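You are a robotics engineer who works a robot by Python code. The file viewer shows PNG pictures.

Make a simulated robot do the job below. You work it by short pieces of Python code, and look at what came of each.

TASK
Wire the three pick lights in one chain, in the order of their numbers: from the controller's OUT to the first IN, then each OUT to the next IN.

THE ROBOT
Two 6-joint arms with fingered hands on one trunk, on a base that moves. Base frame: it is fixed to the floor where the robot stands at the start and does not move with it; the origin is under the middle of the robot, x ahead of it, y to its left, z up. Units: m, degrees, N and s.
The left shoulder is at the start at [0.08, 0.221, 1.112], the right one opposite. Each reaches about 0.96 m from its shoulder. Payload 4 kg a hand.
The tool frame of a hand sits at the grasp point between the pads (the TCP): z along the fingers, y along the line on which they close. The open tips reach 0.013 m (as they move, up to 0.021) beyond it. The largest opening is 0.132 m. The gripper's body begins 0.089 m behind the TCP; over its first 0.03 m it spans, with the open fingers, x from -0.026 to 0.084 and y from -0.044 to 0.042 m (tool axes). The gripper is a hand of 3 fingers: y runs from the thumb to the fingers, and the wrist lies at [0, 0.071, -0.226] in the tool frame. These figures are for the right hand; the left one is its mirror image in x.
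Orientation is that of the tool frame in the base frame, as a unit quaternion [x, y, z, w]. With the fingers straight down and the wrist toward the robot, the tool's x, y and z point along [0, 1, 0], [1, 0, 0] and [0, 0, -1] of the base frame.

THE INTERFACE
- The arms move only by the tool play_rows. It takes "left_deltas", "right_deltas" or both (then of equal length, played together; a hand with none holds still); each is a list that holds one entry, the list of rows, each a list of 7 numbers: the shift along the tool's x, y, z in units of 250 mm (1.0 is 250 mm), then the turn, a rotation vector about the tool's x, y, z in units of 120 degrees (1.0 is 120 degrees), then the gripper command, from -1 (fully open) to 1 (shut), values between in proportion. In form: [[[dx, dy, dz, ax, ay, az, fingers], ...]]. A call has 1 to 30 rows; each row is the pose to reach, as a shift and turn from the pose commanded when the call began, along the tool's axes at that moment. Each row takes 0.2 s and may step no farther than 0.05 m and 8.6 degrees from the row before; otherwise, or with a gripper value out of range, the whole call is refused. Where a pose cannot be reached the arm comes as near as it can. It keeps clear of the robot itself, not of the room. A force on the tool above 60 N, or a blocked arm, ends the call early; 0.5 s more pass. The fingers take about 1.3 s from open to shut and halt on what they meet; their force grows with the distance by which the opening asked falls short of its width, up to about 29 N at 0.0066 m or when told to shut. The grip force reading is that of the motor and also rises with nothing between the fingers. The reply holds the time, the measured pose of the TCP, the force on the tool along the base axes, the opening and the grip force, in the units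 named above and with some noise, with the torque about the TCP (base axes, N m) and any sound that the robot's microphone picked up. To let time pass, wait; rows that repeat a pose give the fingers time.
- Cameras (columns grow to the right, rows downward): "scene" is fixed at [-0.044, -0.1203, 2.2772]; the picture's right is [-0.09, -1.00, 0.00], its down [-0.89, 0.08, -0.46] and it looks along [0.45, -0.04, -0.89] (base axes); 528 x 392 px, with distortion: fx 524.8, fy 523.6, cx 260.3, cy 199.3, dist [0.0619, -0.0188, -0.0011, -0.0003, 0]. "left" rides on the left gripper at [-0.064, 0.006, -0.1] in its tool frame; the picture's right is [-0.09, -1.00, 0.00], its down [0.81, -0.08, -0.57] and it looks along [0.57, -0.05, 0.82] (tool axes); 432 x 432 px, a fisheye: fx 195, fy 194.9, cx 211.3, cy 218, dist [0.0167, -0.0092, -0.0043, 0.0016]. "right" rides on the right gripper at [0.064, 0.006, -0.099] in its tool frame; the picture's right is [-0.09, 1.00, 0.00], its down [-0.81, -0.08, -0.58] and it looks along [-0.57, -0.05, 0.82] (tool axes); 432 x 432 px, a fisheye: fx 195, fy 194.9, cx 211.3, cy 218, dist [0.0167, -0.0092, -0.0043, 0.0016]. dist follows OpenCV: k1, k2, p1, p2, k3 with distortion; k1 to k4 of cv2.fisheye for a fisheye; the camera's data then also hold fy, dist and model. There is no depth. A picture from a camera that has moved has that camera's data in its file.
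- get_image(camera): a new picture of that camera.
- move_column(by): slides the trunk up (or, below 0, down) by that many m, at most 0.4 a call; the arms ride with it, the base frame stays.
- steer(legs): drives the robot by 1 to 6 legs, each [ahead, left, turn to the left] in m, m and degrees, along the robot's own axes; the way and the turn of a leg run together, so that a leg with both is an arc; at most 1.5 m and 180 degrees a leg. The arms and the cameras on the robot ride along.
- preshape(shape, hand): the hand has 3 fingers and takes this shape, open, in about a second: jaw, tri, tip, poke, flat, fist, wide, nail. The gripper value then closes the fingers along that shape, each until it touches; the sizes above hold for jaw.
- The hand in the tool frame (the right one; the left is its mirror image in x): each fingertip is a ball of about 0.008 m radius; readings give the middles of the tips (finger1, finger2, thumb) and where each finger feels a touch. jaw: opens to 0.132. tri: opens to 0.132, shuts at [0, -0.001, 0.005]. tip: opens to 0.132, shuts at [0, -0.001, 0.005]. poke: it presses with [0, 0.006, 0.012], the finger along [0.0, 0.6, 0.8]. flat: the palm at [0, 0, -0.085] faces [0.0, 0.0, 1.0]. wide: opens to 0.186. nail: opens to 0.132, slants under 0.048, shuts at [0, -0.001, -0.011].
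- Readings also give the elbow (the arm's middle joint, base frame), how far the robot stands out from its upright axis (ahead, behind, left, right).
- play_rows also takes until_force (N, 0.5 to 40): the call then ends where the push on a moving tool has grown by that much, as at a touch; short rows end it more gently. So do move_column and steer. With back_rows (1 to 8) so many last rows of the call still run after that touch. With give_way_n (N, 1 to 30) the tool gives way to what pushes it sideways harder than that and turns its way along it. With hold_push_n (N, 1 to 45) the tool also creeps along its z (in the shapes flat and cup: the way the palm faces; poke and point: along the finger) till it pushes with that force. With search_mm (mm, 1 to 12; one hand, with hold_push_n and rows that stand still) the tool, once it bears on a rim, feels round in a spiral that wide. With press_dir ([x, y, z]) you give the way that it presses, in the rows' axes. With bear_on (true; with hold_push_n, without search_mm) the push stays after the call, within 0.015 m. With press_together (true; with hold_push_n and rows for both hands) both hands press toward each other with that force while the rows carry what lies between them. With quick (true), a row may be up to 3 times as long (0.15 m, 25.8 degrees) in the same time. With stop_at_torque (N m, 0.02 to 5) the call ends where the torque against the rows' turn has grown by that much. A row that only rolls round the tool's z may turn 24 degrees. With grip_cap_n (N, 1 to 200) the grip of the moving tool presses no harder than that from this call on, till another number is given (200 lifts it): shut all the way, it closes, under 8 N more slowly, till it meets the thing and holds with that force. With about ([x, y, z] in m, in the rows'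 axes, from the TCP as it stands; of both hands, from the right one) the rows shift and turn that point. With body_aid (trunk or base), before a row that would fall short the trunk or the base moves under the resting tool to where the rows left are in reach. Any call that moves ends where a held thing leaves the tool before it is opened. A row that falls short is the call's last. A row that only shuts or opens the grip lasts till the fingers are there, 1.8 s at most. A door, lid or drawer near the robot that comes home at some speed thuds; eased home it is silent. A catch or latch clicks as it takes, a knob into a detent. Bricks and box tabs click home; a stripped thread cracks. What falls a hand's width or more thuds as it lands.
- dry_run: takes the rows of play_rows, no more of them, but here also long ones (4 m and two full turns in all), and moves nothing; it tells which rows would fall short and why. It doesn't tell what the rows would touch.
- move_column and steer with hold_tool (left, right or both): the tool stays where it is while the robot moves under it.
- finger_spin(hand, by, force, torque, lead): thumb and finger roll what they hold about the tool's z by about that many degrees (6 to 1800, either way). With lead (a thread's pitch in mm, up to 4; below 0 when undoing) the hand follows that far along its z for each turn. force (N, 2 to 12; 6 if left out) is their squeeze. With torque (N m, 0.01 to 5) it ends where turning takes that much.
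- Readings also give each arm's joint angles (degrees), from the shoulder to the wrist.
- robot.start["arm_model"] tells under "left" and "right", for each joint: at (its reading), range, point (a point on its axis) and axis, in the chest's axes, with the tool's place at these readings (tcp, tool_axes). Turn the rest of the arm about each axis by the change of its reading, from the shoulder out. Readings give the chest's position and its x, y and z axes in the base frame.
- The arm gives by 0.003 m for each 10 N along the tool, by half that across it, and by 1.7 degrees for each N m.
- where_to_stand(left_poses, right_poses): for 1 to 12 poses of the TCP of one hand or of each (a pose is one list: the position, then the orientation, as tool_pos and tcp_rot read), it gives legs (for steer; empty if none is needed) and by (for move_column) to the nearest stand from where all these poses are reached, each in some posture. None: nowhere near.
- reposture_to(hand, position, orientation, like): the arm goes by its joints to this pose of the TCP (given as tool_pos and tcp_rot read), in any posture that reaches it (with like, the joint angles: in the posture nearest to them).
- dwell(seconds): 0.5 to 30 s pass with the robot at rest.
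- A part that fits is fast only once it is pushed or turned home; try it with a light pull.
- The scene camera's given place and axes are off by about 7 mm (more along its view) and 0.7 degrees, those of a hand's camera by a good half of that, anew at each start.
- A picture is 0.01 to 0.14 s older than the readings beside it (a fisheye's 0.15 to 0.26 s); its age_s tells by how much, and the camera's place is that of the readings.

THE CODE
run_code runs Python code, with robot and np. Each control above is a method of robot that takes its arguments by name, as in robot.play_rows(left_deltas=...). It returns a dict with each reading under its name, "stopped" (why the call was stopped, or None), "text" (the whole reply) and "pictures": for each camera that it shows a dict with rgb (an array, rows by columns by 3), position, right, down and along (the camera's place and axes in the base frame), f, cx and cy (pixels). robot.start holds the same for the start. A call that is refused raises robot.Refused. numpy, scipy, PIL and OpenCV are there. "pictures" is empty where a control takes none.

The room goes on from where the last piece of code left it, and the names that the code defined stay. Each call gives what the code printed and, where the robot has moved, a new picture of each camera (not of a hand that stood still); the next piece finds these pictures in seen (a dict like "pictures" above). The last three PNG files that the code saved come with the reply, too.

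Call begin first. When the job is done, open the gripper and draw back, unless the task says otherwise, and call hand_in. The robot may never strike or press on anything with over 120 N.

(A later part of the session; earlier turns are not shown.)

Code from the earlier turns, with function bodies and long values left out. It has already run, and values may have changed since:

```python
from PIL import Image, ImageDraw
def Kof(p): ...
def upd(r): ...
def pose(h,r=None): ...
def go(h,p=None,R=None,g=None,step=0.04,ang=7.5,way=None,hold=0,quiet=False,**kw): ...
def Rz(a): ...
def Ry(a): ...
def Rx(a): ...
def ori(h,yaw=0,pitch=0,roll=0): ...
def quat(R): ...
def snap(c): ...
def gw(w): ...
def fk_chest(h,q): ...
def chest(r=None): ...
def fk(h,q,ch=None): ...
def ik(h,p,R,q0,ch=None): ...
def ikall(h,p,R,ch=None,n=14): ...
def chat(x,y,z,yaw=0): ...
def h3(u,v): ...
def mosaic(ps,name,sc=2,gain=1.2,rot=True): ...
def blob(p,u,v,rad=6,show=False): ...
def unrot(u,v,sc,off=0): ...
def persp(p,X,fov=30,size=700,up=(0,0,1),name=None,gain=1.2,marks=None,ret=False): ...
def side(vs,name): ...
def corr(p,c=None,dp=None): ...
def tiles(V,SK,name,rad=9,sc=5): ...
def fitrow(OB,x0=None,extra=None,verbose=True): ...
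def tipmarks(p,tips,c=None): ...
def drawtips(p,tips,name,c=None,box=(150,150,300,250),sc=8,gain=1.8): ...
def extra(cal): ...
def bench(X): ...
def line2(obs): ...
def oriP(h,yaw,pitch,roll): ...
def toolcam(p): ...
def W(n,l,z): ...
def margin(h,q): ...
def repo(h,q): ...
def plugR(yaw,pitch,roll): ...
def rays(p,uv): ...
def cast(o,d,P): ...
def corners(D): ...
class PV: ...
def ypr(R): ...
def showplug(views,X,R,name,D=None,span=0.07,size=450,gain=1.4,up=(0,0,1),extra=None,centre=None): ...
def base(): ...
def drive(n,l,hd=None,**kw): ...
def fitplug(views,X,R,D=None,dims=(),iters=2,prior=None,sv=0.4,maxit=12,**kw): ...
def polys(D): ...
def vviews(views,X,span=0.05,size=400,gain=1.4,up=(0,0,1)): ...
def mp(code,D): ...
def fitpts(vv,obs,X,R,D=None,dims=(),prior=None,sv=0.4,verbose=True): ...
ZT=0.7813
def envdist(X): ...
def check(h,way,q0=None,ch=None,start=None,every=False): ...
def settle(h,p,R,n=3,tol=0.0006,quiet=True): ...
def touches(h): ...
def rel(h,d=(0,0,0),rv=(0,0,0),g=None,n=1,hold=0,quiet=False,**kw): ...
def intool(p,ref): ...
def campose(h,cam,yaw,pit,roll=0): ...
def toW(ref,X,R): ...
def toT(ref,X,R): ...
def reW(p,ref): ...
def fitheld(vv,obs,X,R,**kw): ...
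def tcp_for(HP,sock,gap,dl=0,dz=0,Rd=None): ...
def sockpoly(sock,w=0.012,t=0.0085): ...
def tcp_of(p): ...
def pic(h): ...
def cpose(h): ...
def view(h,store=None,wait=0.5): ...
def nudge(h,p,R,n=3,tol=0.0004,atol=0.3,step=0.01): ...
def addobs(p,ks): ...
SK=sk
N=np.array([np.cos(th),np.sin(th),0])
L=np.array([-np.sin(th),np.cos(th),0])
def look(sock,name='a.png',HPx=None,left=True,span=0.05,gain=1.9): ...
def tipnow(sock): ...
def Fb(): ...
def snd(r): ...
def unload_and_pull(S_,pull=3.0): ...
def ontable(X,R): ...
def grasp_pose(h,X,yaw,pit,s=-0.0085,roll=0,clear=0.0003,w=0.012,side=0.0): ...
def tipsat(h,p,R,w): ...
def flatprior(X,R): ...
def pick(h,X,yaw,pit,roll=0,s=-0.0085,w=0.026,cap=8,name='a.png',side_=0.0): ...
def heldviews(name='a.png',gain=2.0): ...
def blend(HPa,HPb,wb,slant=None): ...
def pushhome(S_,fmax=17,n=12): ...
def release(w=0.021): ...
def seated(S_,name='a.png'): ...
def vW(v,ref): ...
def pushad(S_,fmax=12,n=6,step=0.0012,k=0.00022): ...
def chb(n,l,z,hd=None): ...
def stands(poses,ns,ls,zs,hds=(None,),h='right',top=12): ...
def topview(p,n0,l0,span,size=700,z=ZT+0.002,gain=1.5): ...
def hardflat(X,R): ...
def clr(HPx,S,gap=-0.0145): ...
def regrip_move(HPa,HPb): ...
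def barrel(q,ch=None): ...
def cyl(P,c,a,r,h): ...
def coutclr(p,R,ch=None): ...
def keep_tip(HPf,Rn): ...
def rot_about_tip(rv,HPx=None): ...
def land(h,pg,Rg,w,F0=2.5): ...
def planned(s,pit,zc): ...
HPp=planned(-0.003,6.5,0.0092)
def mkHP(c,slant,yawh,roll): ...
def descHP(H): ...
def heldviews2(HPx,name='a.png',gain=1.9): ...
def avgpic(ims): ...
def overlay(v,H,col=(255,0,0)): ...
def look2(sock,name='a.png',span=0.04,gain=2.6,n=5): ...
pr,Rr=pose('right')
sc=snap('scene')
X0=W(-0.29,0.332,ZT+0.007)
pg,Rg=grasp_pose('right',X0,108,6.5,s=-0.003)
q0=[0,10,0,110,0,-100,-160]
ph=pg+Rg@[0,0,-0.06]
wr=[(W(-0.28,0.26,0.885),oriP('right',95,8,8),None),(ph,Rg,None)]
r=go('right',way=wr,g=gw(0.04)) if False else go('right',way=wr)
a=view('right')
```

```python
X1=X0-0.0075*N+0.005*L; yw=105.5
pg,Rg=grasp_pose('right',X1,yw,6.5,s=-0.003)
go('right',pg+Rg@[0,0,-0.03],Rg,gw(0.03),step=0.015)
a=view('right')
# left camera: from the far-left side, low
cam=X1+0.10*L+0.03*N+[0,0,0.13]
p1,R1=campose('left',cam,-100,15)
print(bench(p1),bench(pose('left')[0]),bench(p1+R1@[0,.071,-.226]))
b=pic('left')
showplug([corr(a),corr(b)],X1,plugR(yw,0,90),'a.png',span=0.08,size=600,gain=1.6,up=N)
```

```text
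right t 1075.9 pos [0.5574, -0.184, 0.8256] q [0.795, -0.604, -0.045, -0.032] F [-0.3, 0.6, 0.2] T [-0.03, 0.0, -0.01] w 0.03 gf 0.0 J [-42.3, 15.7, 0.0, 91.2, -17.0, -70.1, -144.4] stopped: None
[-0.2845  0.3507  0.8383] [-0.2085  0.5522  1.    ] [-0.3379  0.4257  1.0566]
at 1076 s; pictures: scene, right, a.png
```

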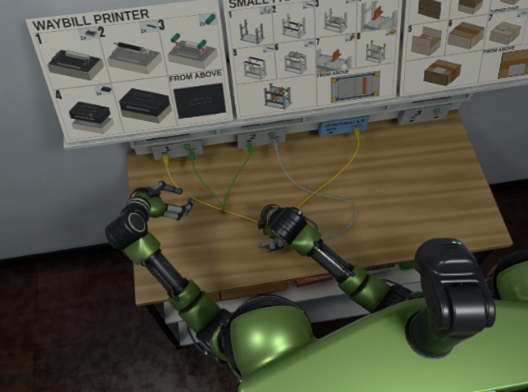

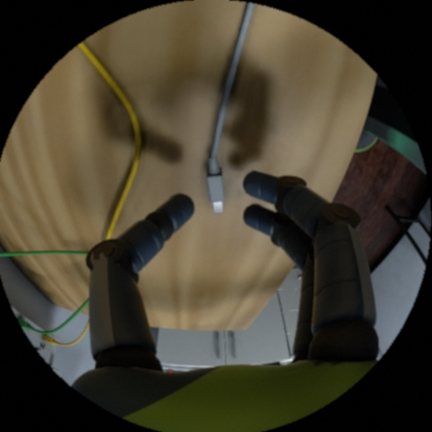

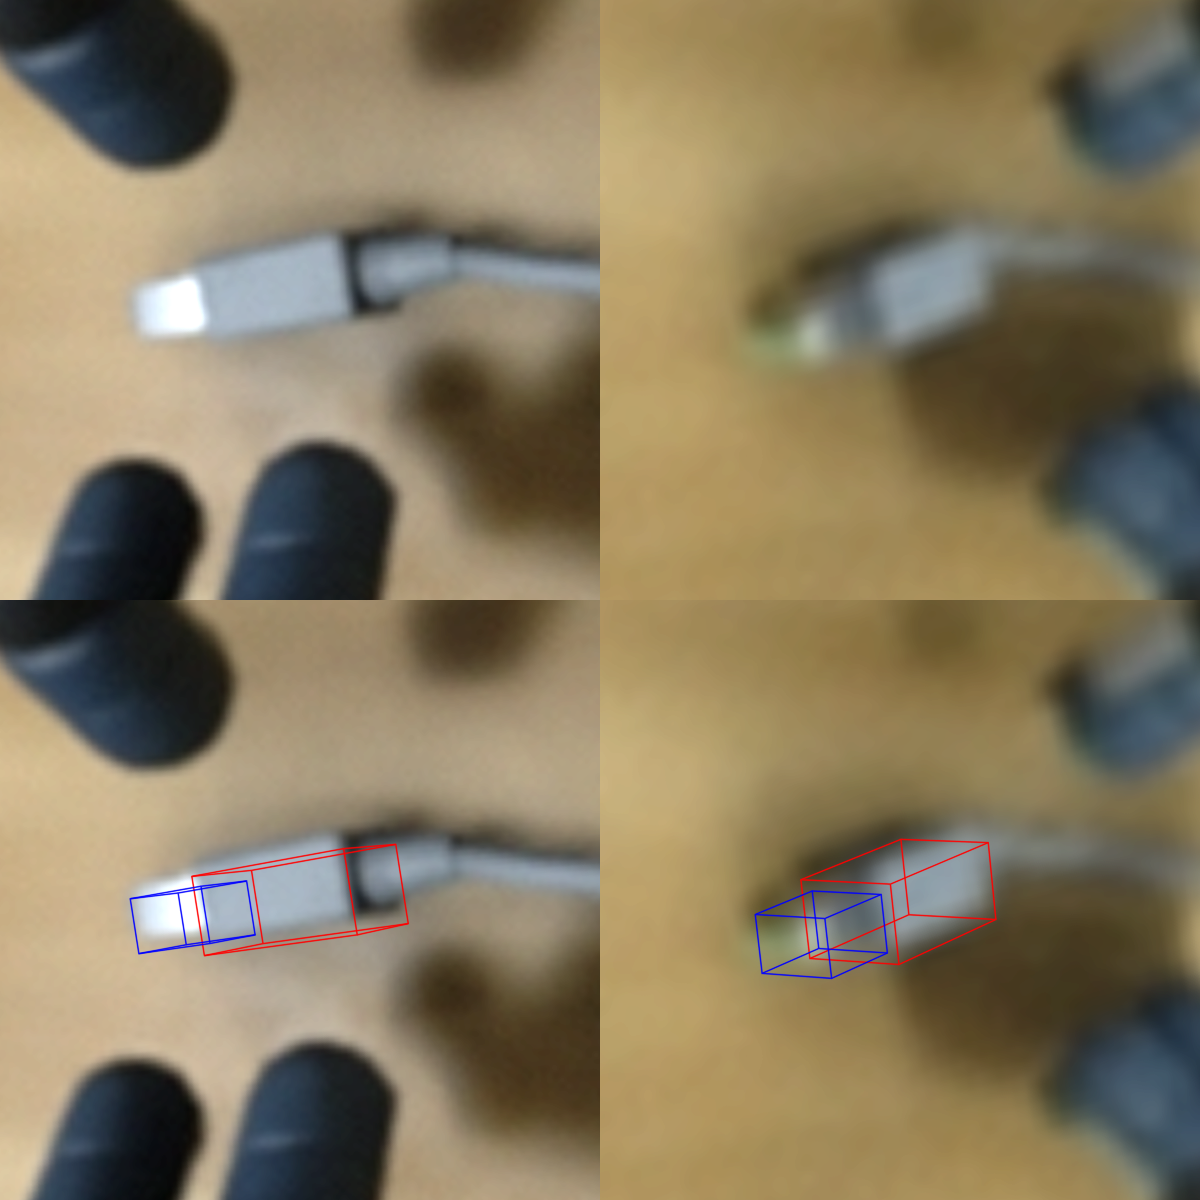

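```python
X2=X1+0.0017*N+0.0003*L; yw=107.5
pg,Rg=grasp_pose('right',X2,yw,6.5,s=-0.003)
go('right',pg+Rg@[0,0,-0.018],Rg,gw(0.023),step=0.01,hold=1)
a=view('right')
showplug([corr(a),corr(pic('left'))],X2,plugR(yw,0,90),'a.png',span=0.06,size=600,gain=1.6,up=N)
print(descHP(HPp)); print(descHP(toT(a['tcp'],X2+Rg@[0,0,-0.018],plugR(yw,0,90))) if False else '')
```

```text
right t 1077.6 pos [0.5594, -0.183, 0.8148] q [0.805, -0.59, -0.046, -0.034] F [-0.4, -0.4, -0.2] T [0.01, 0.02, 0.01] w 0.0219 gf 0.1 J [-41.9, 15.4, 0.0, 89.4, -15.7, -67.2, -145.9] stopped: None
c [-3.   0.   9.2] slant 6.5 yawh 0.0 roll 0.0
at 1078 s; pictures: scene, right, a.png
```

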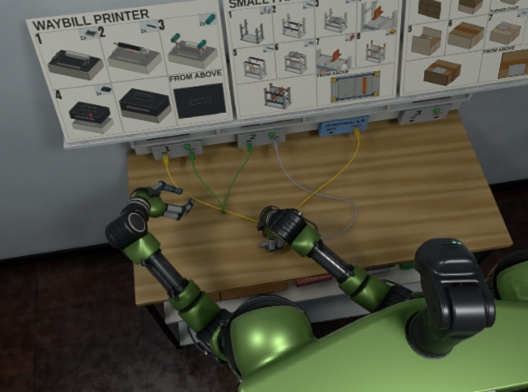

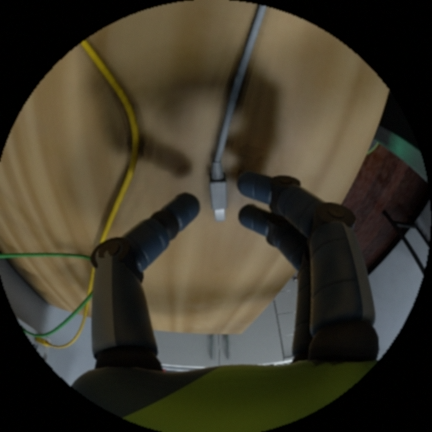

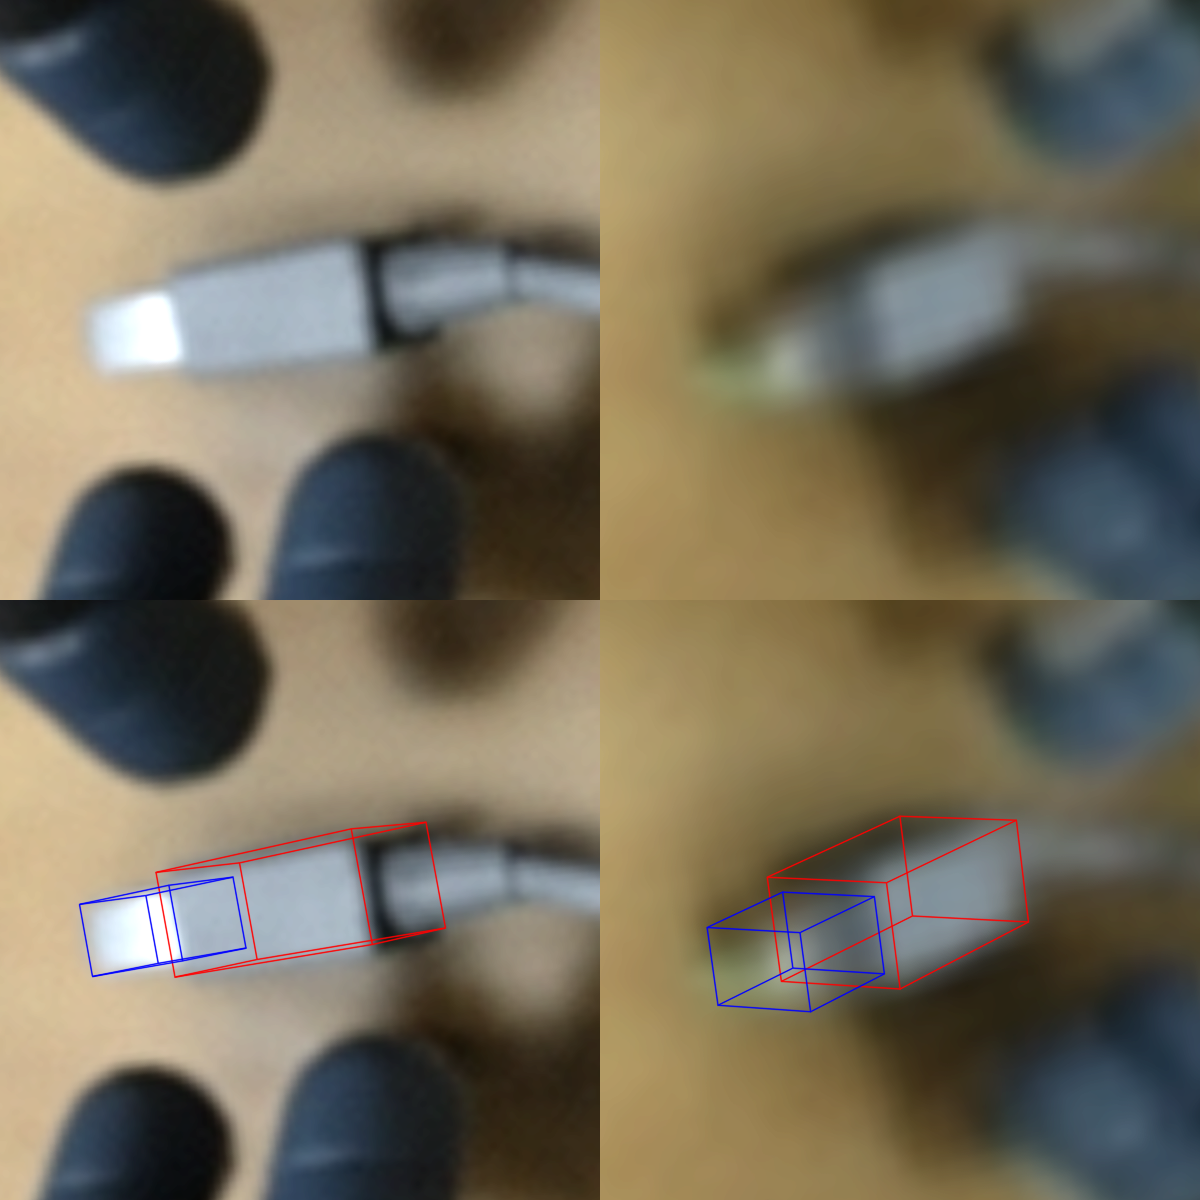

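```python
X3=X2-0.0003*N-0.0007*L; yw=106.3
pg,Rg=grasp_pose('right',X3,yw,6.5,s=-0.003)
b=land('right',pg,Rg,0.023,2.2)
showplug([toolcam(b)],HPp[0],HPp[1],'a.png',span=0.06,size=600,gain=1.8,up=(0,0,-1))
```

```text
landed 7 [-0.2, -0.3, 3.1] [[0.0165, 0.0179, 0.0137], None, None] [0.5586, -0.1826, 0.7942] planned [ 0.5585 -0.183   0.7964]
at 1085 s; pictures: scene, right, a.png
```

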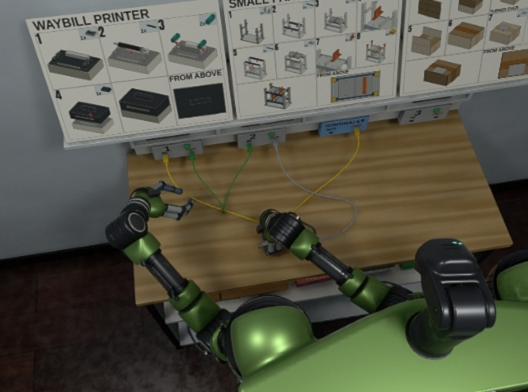

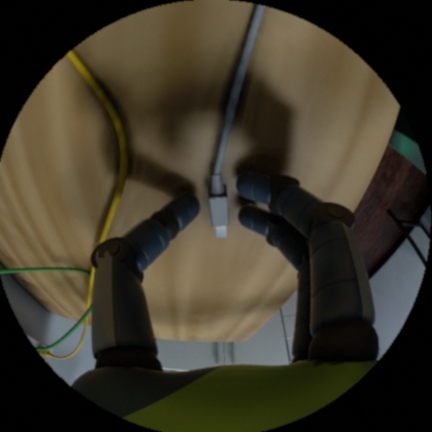

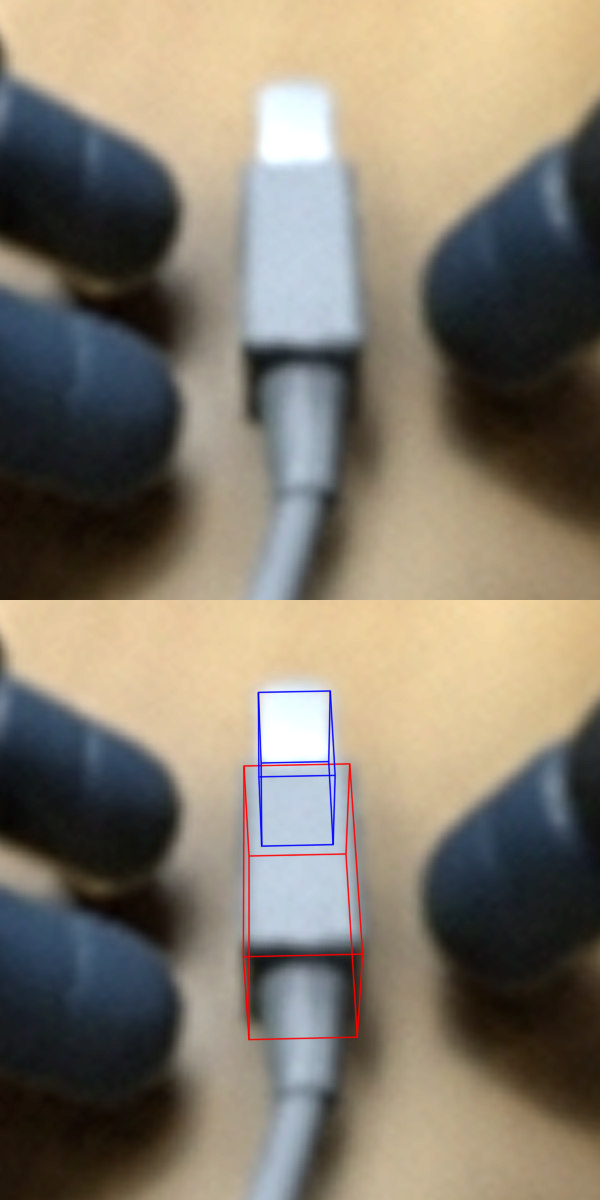

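```python
r=rel('right',g=1.0,hold=3,grip_cap_n=8); snd(r); touches('right')
r=rel('right',[0,0,0.010],n=3,hold=1); snd(r)
r=rel('right',g=1.0,hold=3,grip_cap_n=13); touches('right')
c1=view('right')
HPe=mkHP([-0.0042,-0.0005,0.009],6,-8,3)
showplug([toolcam(c1)],HPe[0],HPe[1],'a.png',span=0.06,size=600,gain=1.8,up=(0,0,-1))
```

```text
right t 1086.6 pos [0.5583, -0.1824, 0.7941] q [0.797, -0.601, -0.044, -0.035] F [-1.3, -0.4, 3.7] T [-0.05, 0.02, -0.03] w 0.0065 gf 7.5 J [-42.5, 15.2, 0.0, 86.6, -17.6, -64.9, -143.0] stopped: None
{'right_gripper_width': 0.0065, 'right_finger_force': 7.5, 'right_fingertips': [[0.0123, 0.013, 0.0055], [-0.0125, 0.0118, 0.0065], [0.0003, -0.0109, 0.0044]], 'right_touch': [[0.0142, 0.0089, 0.0094], [-0.0111, 0.006, 0.0053], [-0.0016, -0.0043, 0.0039]]} {}
right t 1087.6 pos [0.5579, -0.1817, 0.8038] q [0.797, -0.601, -0.044, -0.036] F [0.7, -0.2, 0.4] T [0.03, 0.0, -0.02] w 0.0063 gf 7.9 J [-42.4, 15.3, 0.0, 87.9, -17.5, -66.1, -143.5] stopped: None
right t 1088.5 pos [0.5581, -0.1817, 0.8041] q [0.797, -0.601, -0.044, -0.036] F [-1.1, -0.5, -0.4] T [0.01, 0.02, -0.02] w 0.0062 gf 13.3 J [-42.4, 15.3, 0.0, 87.9, -17.4, -66.1, -143.5] stopped: None
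{'right_gripper_width': 0.0062, 'right_finger_force': 13.3, 'right_fingertips': [[0.0123, 0.013, 0.0055], [-0.0121, 0.0102, 0.0044], [0.0003, -0.0109, 0.0044]], 'right_touch': [[0.0108, 0.0077, 0.0063], [-0.0107, 0.0055, 0.0051], [-0.001, -0.0049, 0.0039]]} {}
at 1089 s; pictures: scene, right, a.png
```

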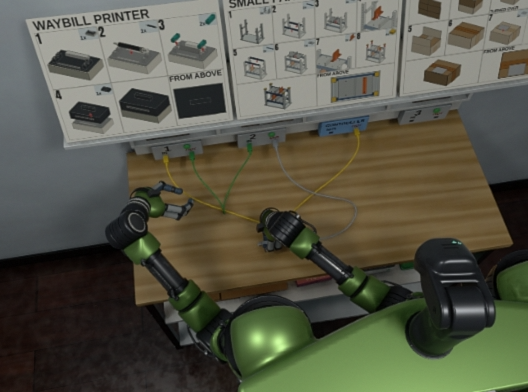

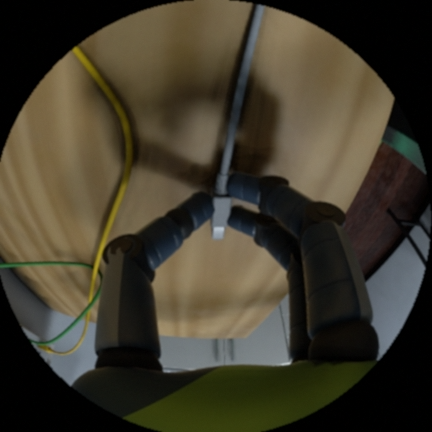

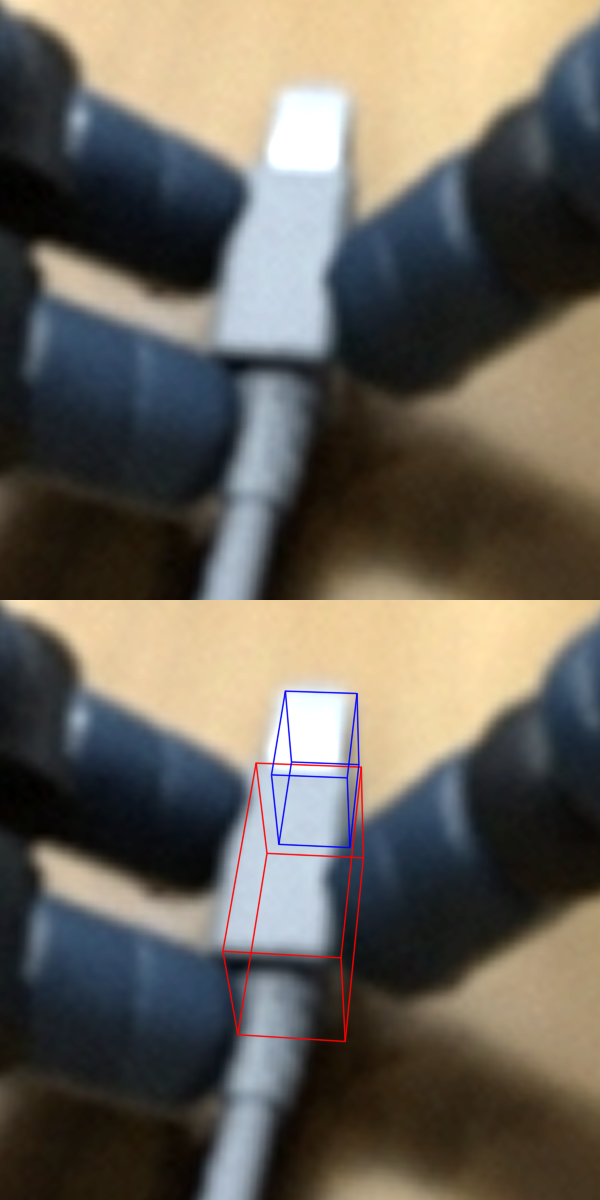

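```python
HP=mkHP([-0.0040,0.0002,0.009],6,-8,3)
pr,Rr=pose('right'); print(bench(pr))
wr=[(W(-0.297,0.325,0.86),oriP('right',104,8,0),None),(W(-0.295,0.28,0.92),oriP('right',98,14,0),None),(W(-0.29,0.21,0.96),oriP('right',88,20,0),None)]
check('right',wr)
pl,Rl=pose('left'); print(bench(pl+Rl@[0,.071,-.226]))
r=go('right',way=wr,step=0.025,ang=5); snd(r); touches('right')
c2=view('right')
showplug([toolcam(c2)],HP[0],HP[1],'a.png',span=0.06,size=400,gain=1.8,up=(0,0,-1))
Image.fromarray(pic('left')['rgb']).resize((864,864),Image.BICUBIC).save('b.png')
```

```text
[-0.2958  0.3345  0.8041]
rows 7 end q [ -26.   10.  121.   -8.  -88. -141.] margin 25.691 @6; ikerr -0.000 @1; jump -7.113 @2; wrist 0.248 ledge@3; elbow 0.279 table@3; fore 0.241 table@0; tcp 0.051 table@0; cam 0.128 table@0;
[-0.3468  0.679   1.1446]
right t 1091.8 pos [0.5763, -0.3046, 0.9592] q [-0.684, 0.708, 0.12, 0.127] F [0.1, 0.5, -0.4] T [0.0, 0.0, 0.04] w 0.0062 gf 13.1 J [-26.4, 9.5, 0.0, 121.6, -8.5, -87.7, -141.3] stopped: None
{'right_gripper_width': 0.0062, 'right_finger_force': 13.1, 'right_fingertips': [[0.0121, 0.0123, 0.0046], [-0.0121, 0.0102, 0.0044], [0.0003, -0.0109, 0.0044]], 'right_touch': [[0.0117, 0.0071, 0.006], [-0.0113, 0.0061, 0.0055], [-0.0012, -0.0051, 0.0032]]} {}
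at 1092 s; pictures: scene, right, a.png, b.png
```

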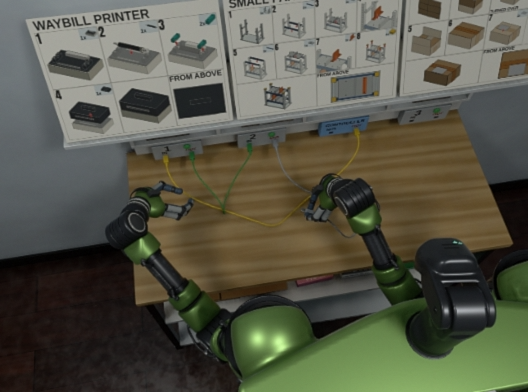

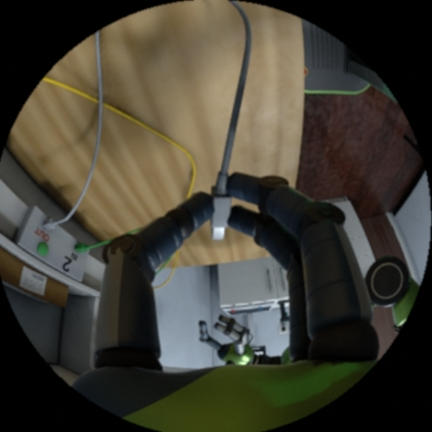

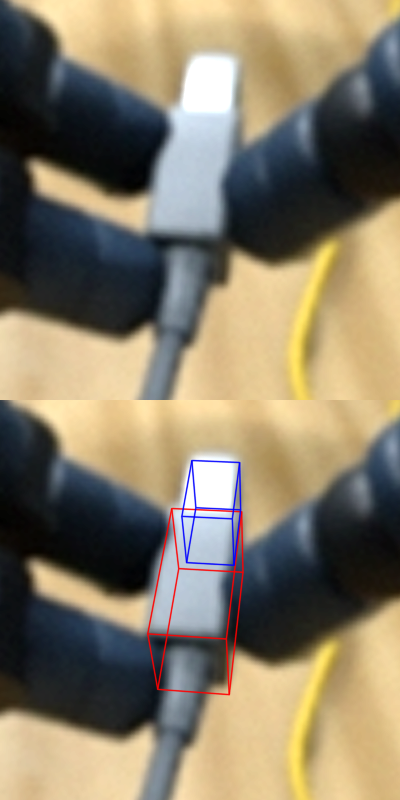

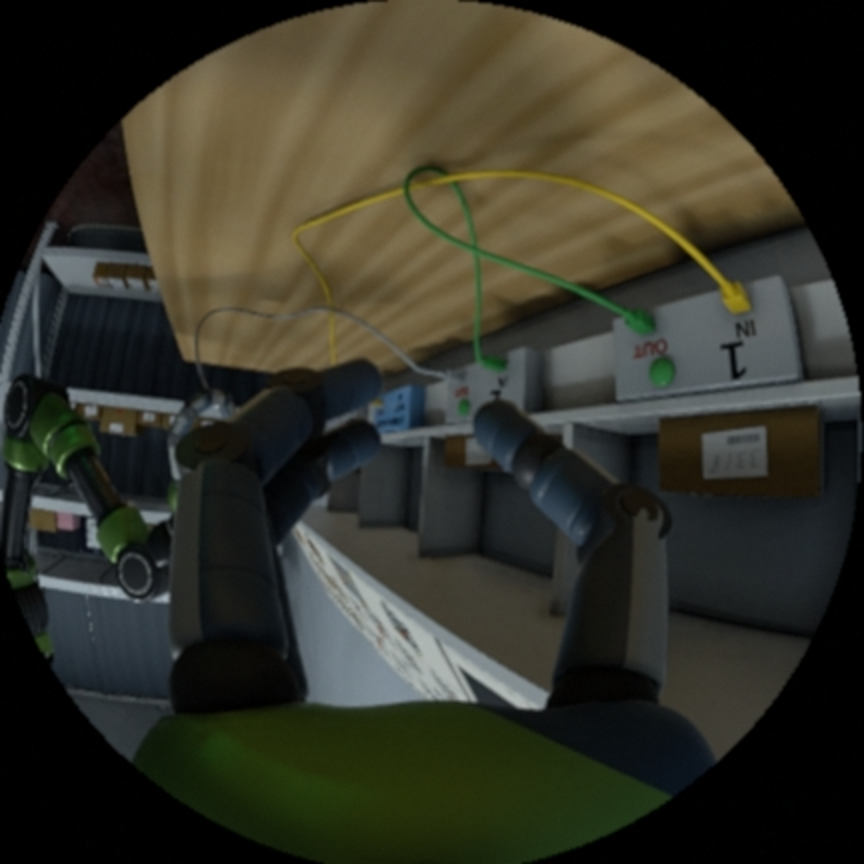

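```python
wr=[(W(-0.29,0.16,1.0),oriP('right',65,25,0),None)]
check('right',wr)
r=go('right',way=wr,step=0.02,ang=4); snd(r)
drive(-0.785,0.05,hd=base()[1]); touches('right'); print(bench(pose('right')[0]),bench(pose('left')[0]))
c2=view('right')
showplug([toolcam(c2)],HP[0],HP[1],'a.png',span=0.06,size=400,gain=1.8,up=(0,0,-1))
Image.fromarray(pic('left')['rgb']).resize((864,864),Image.BICUBIC).save('b.png')
```

```text
rows 4 end q [ -24.    8.  131.  -20.  -96. -125.] margin 16.331 @3; ikerr -0.000 @3; jump -4.230 @0; wrist 0.262 ledge@0; elbow 0.282 table@0; fore 0.321 table@0; tcp 0.188 table@0; cam 0.202 ledge@0;
right t 1094.0 pos [0.5799, -0.3562, 1.0013] q [-0.526, 0.822, 0.118, 0.182] F [-0.4, -0.2, 1.1] T [-0.01, 0.0, 0.0] w 0.0062 gf 12.5 J [-24.0, 7.8, 0.0, 131.2, -19.9, -96.1, -125.9] stopped: None
base [-0.7862  0.0459] 6.0 None [0.642, 0.29, 0.551, 0.313]
{'right_gripper_width': 0.0066, 'right_finger_force': 13.4, 'right_fingertips': [[0.0121, 0.0123, 0.0046], [-0.0121, 0.0102, 0.0044], [0.0003, -0.0109, 0.0044]], 'right_touch': [[0.0114, 0.0071, 0.0059], [-0.0099, 0.005, 0.0047], [-0.001, -0.0051, 0.0039]]} {}
[-0.2805  0.0179  1.002 ] [-0.1993  0.4133  0.9985]
at 1097 s; pictures: scene, right, left, a.png, b.png
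```

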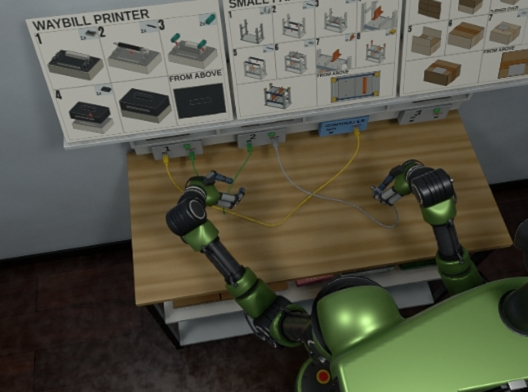

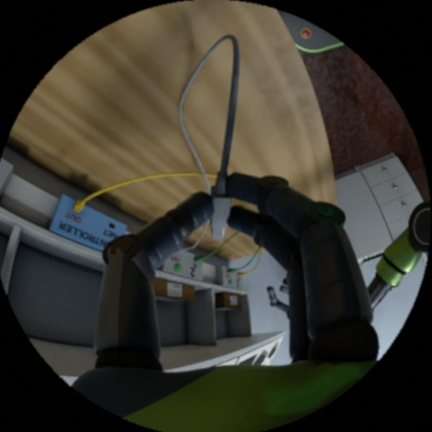

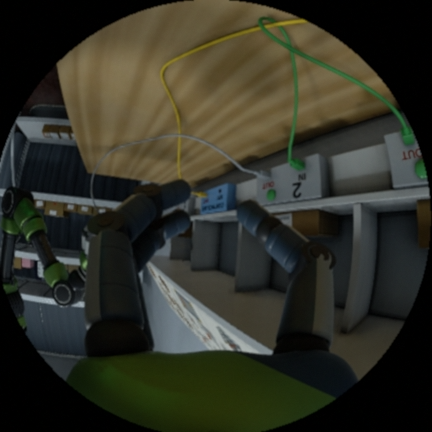

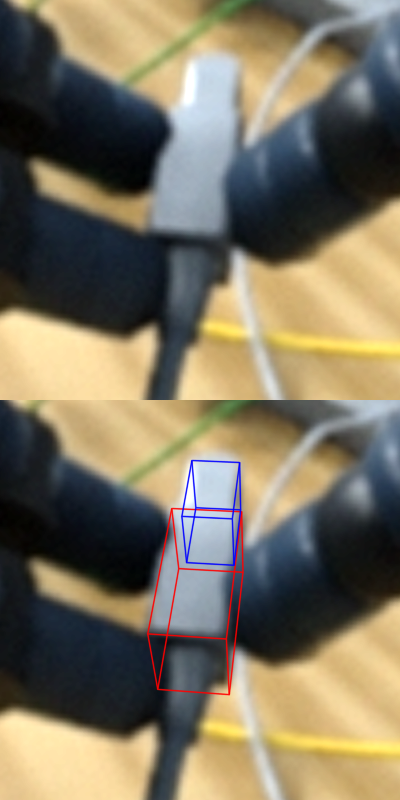

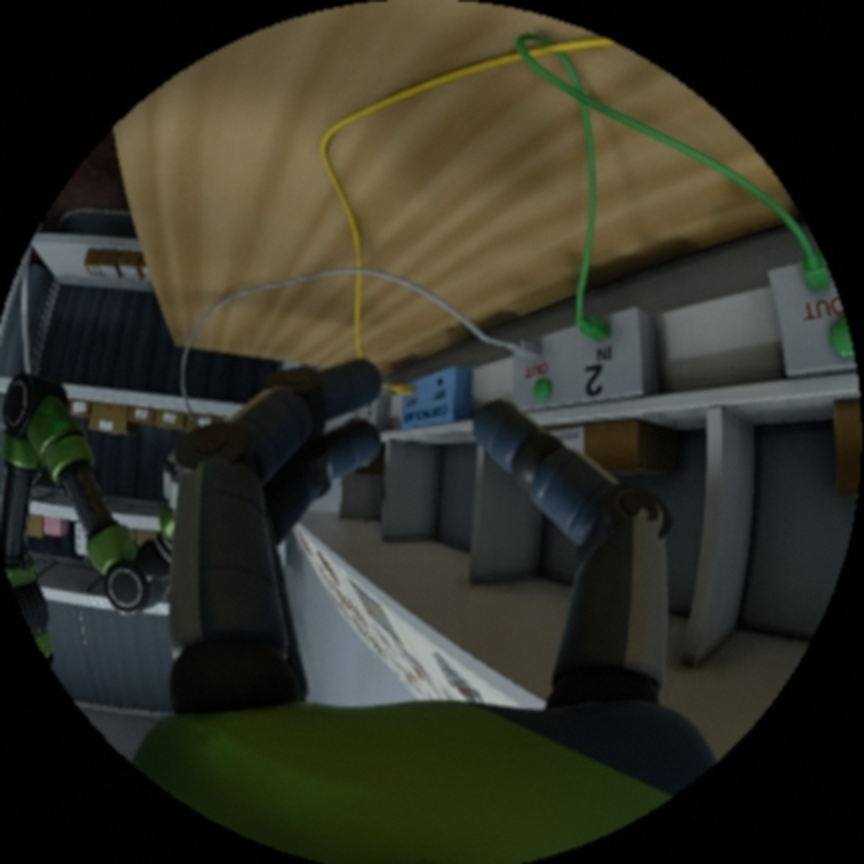

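```python
wr=[(W(-0.27,-0.02,0.96),oriP('right',40,20,5),None)]
check('right',wr)
r=go('right',way=wr,step=0.02,ang=4); snd(r)
pl,Rl=pose('left'); go('left',pl-0.035*N,Rl,quiet=True)
drive(-0.764,-0.11,hd=base()[1]); touches('right'); print(bench(pose('right')[0]),bench(pose('left')[0]))
c2=view('right')
showplug([toolcam(c2)],HP[0],HP[1],'a.png',span=0.06,size=400,gain=1.8,up=(0,0,-1))
Image.fromarray(pic('left')['rgb']).resize((864,864),Image.BICUBIC).save('b.png')
```

```text
rows 4 end q [ -23.    8.  124.  -32. -105. -109.] margin 10.189 @3; ikerr -0.000 @3; jump -4.303 @1; wrist 0.249 ledge@3; elbow 0.275 table@3; fore 0.318 table@3; tcp 0.179 table@3; cam 0.232 table@3;
right t 1098.6 pos [0.6155, -0.5323, 0.9612] q [-0.33, 0.927, 0.099, 0.149] F [0.1, -0.3, -0.4] T [0.02, 0.0, -0.01] w 0.0066 gf 13.1 J [-23.6, 8.4, 0.0, 124.4, -32.6, -104.8, -108.9] stopped: None
base [-0.7627 -0.1066] 6.1 None [0.606, 0.29, 0.548, 0.315]
{'right_gripper_width': 0.0066, 'right_finger_force': 13.2, 'right_fingertips': [[0.0121, 0.0123, 0.0046], [-0.0121, 0.0102, 0.0044], [0.0003, -0.0109, 0.0044]], 'right_touch': [[0.0106, 0.0067, 0.0061], [-0.0106, 0.0045, 0.0045], [-0.0007, -0.0046, 0.0033]]} {}
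[-0.2488 -0.1714  0.9602] [-0.2149  0.2586  1.0009]
at 1103 s; pictures: scene, right, left, a.png, b.png
```

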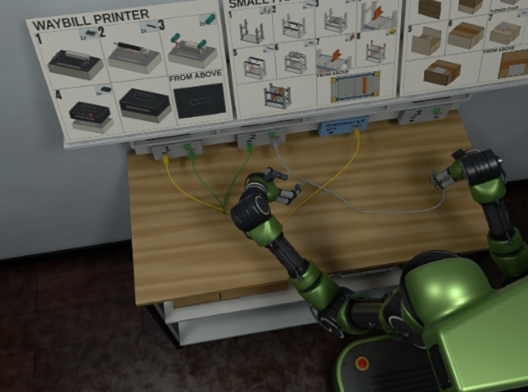

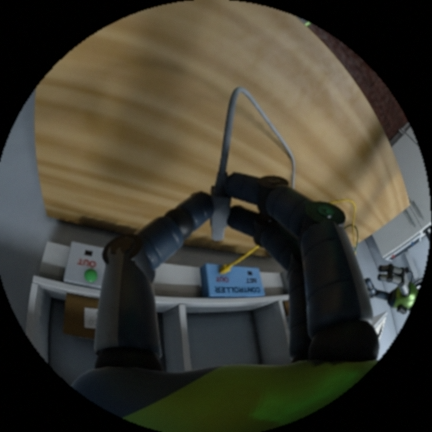

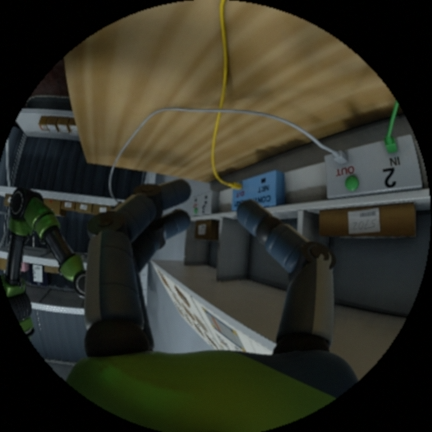

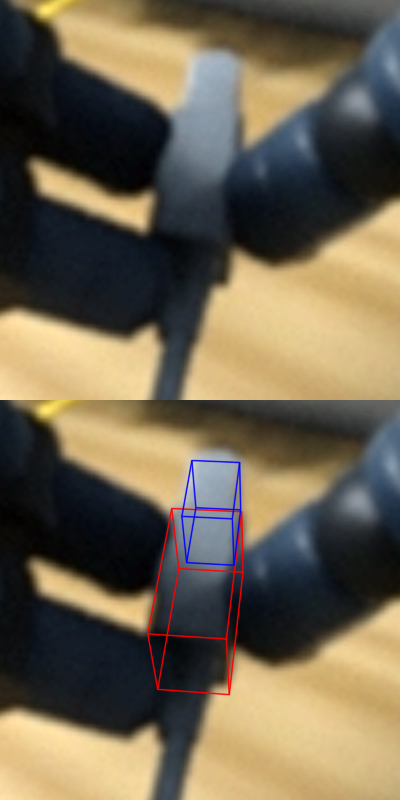

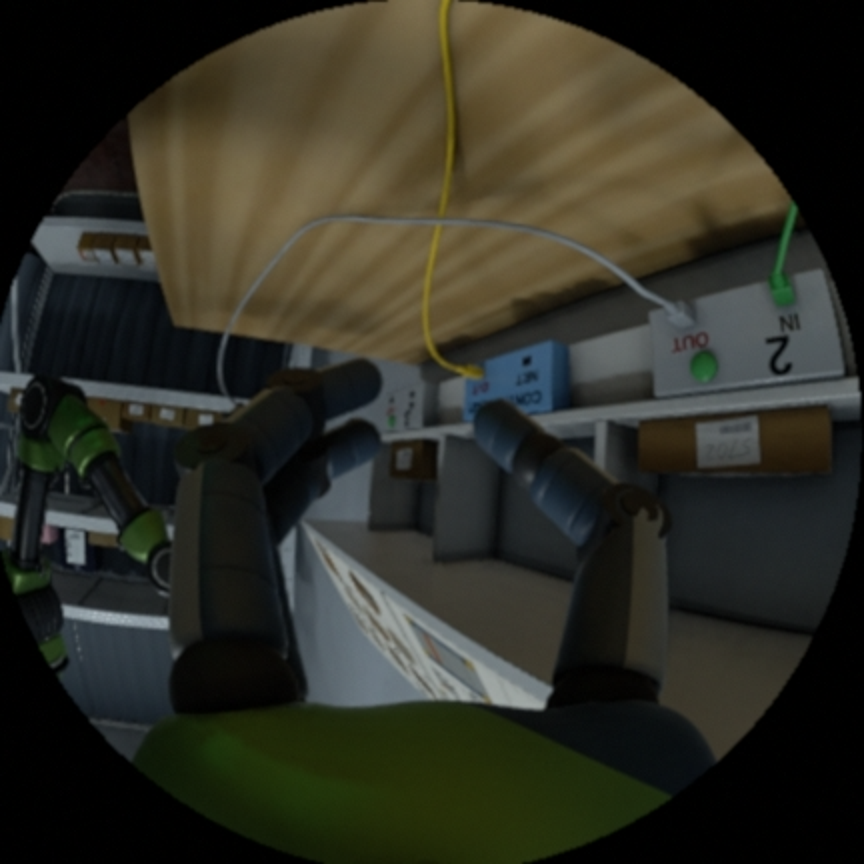

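```python
S_=SK['3in']
upd(robot.move_column(by=float(1.32-chest()[0][2]),hold_tool='both'))
pt,Rt=tcp_for(HP,S_,0.075)
wr=[(W(-0.21,-0.175,0.87),oriP('right',47,16,15),None),(W(-0.14,-0.18,0.85),oriP('right',45,15,52),None),(pt,Rt,None)]
check('right',wr,every=True); print(bench(pt))
```

```text
0 [ -20.   10.  120.  -27. -103. -111.]
1 [ -18.   11.  114.  -22. -100. -112.]
2 [ -15.   12.  107.  -17.  -96. -114.]
3 [ -11.   16.  101.  -10.  -97. -114.]
4 [  -8.   19.   95.   -3.  -98. -114.]
5 [  -5.   23.   87.    4.  -98. -115.]
6 [  -2.   28.   77.   10.  -97. -115.]
7 [  -0.   33.   66.   16.  -96. -116.]
8 [   2.   32.   65.   21.  -95. -114.]
9 [   4.   32.   63.   27.  -94. -111.]
10 [   6.   32.   62.   33.  -93. -109.]
11 [   7.   31.   61.   38.  -91. -107.]
12 [   9.   30.   59.   44.  -89. -105.]
13 [  10.   29.   58.   49.  -87. -103.]
14 [  10.   28.   57.   54.  -85. -101.]
rows 15 end q [  10.   28.   57.   54.  -85. -101.] margin 11.600 @0; ikerr -0.000 @7; jump -11.241 @7; wrist 0.082 ledge@5; elbow 0.224 table@4; fore 0.156 ledge@7; tcp 0.069 table@7; cam 0.072 table@14;
[-0.1041 -0.1885  0.8926]
at 1104 s; pictures: scene
```

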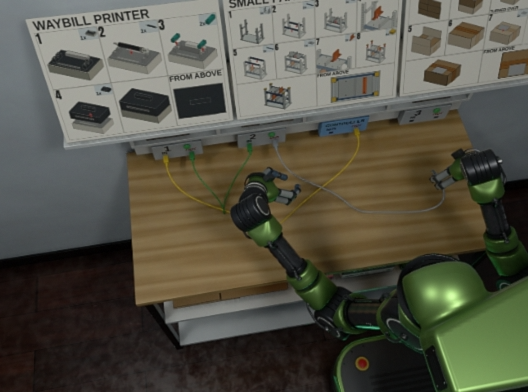

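```python
r=go('right',way=wr,step=0.02,ang=4); snd(r); touches('right')
upd(robot.move_column(by=float(1.255-chest()[0][2]),hold_tool='both'))
c3=view('right')
showplug([toolcam(c2),toolcam(c3)],HP[0],HP[1],'a.png',span=0.06,size=500,gain=2.0,up=(0,0,-1))
pl,Rl=pose('left'); print(bench(pl))
```

```text
right t 1110.6 pos [0.7942, -0.6867, 0.8917] q [-0.039, 0.682, 0.728, 0.057] F [0.2, 0.2, -0.2] T [-0.03, 0.01, 0.0] w 0.0068 gf 12.8 J [10.5, 27.3, 0.0, 59.3, 54.3, -85.6, -100.8] stopped: None
{'right_gripper_width': 0.0068, 'right_finger_force': 12.8, 'right_fingertips': [[0.0121, 0.0123, 0.0046], [-0.0121, 0.0102, 0.0044], [0.0002, -0.0102, 0.0032]], 'right_touch': [[0.011, 0.0071, 0.0056], [-0.0105, 0.0056, 0.0045], [-0.0014, -0.0041, 0.0039]]} {}
[-0.2146  0.2597  1.0009]
at 1113 s; pictures: scene, right, a.png
```

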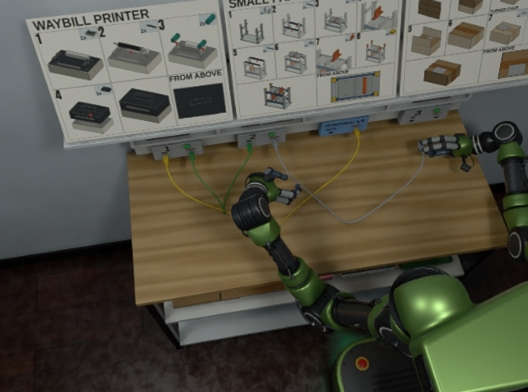

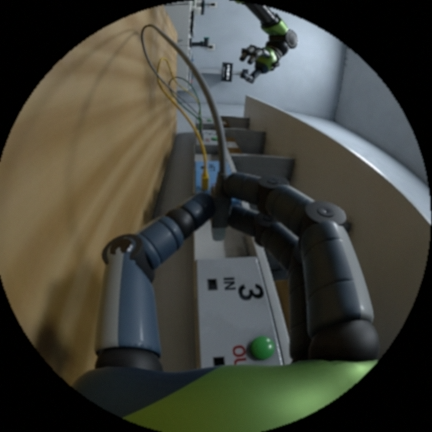

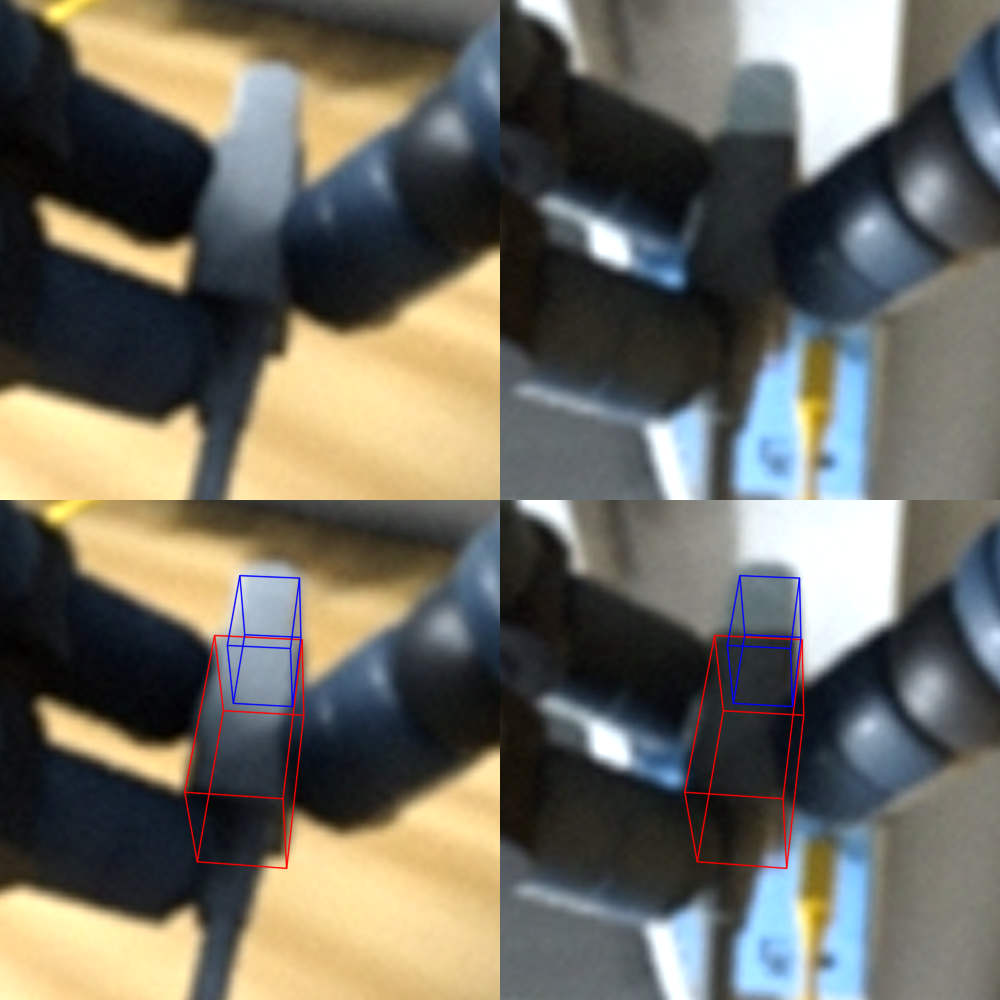

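```python
pr,_=pose('right'); pc=pr+0.006*N+0.009*L; hd=Rz(-60)@[1,0,0]
p1,R1=campose('left',pc-0.135*hd+[0,0,0.05],-60,50); p1=p1+0.03*L+[0,0,0.03]
p2,R2=campose('left',pc-0.075*hd+[0,0,0.118],-60,48)
print(bench(p1),bench(p2),bench(pc-0.135*hd+[0,0,0.05]+0.03*L+[0,0,0.03]))
check('left',[(p1+0.05*L+[0,0,0.03],R1,None),(p1,R1,None),(p1-0.01*L+[0,0,0.03],R1,None),(p2,R2,None)])
```

```text
[-0.1019 -0.1308  0.9565] [-0.0769 -0.2147  0.9904] [-0.1571 -0.0266  0.9718]
rows 14 end q [ -25.   32.   97.   -6.  -70. -114.] margin 22.473 @0; ikerr -0.000 @4; jump -5.835 @13; wrist 0.097 ledge@13; elbow 0.167 table@8; fore 0.194 ledge@13; tcp 0.077 face@13; cam 0.110 face@13;
at 1113 s; pictures: none, as the robot has not moved
```

```python
ref,vs,vv,Xw,Rw=heldviews2(HP); touches('right')
```

```text
rows 14 end q [ -25.   32.   97.   -6.  -70. -114.] margin 22.473 @0; ikerr -0.000 @4; jump -5.835 @13; wrist 0.097 ledge@13; elbow 0.167 table@8; fore 0.194 ledge@13; tcp 0.077 face@13; cam 0.110 face@13;
{'right_gripper_width': 0.0068, 'right_finger_force': 13.3, 'right_fingertips': [[0.0121, 0.0123, 0.0046], [-0.0121, 0.0102, 0.0044], [0.0002, -0.0102, 0.0032]], 'right_touch': [[0.0108, 0.0064, 0.0058], [-0.0117, 0.0062, 0.0052], [-0.0016, -0.0038, 0.0042]]} {}
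at 1118 s; pictures: scene, left, a.png
```

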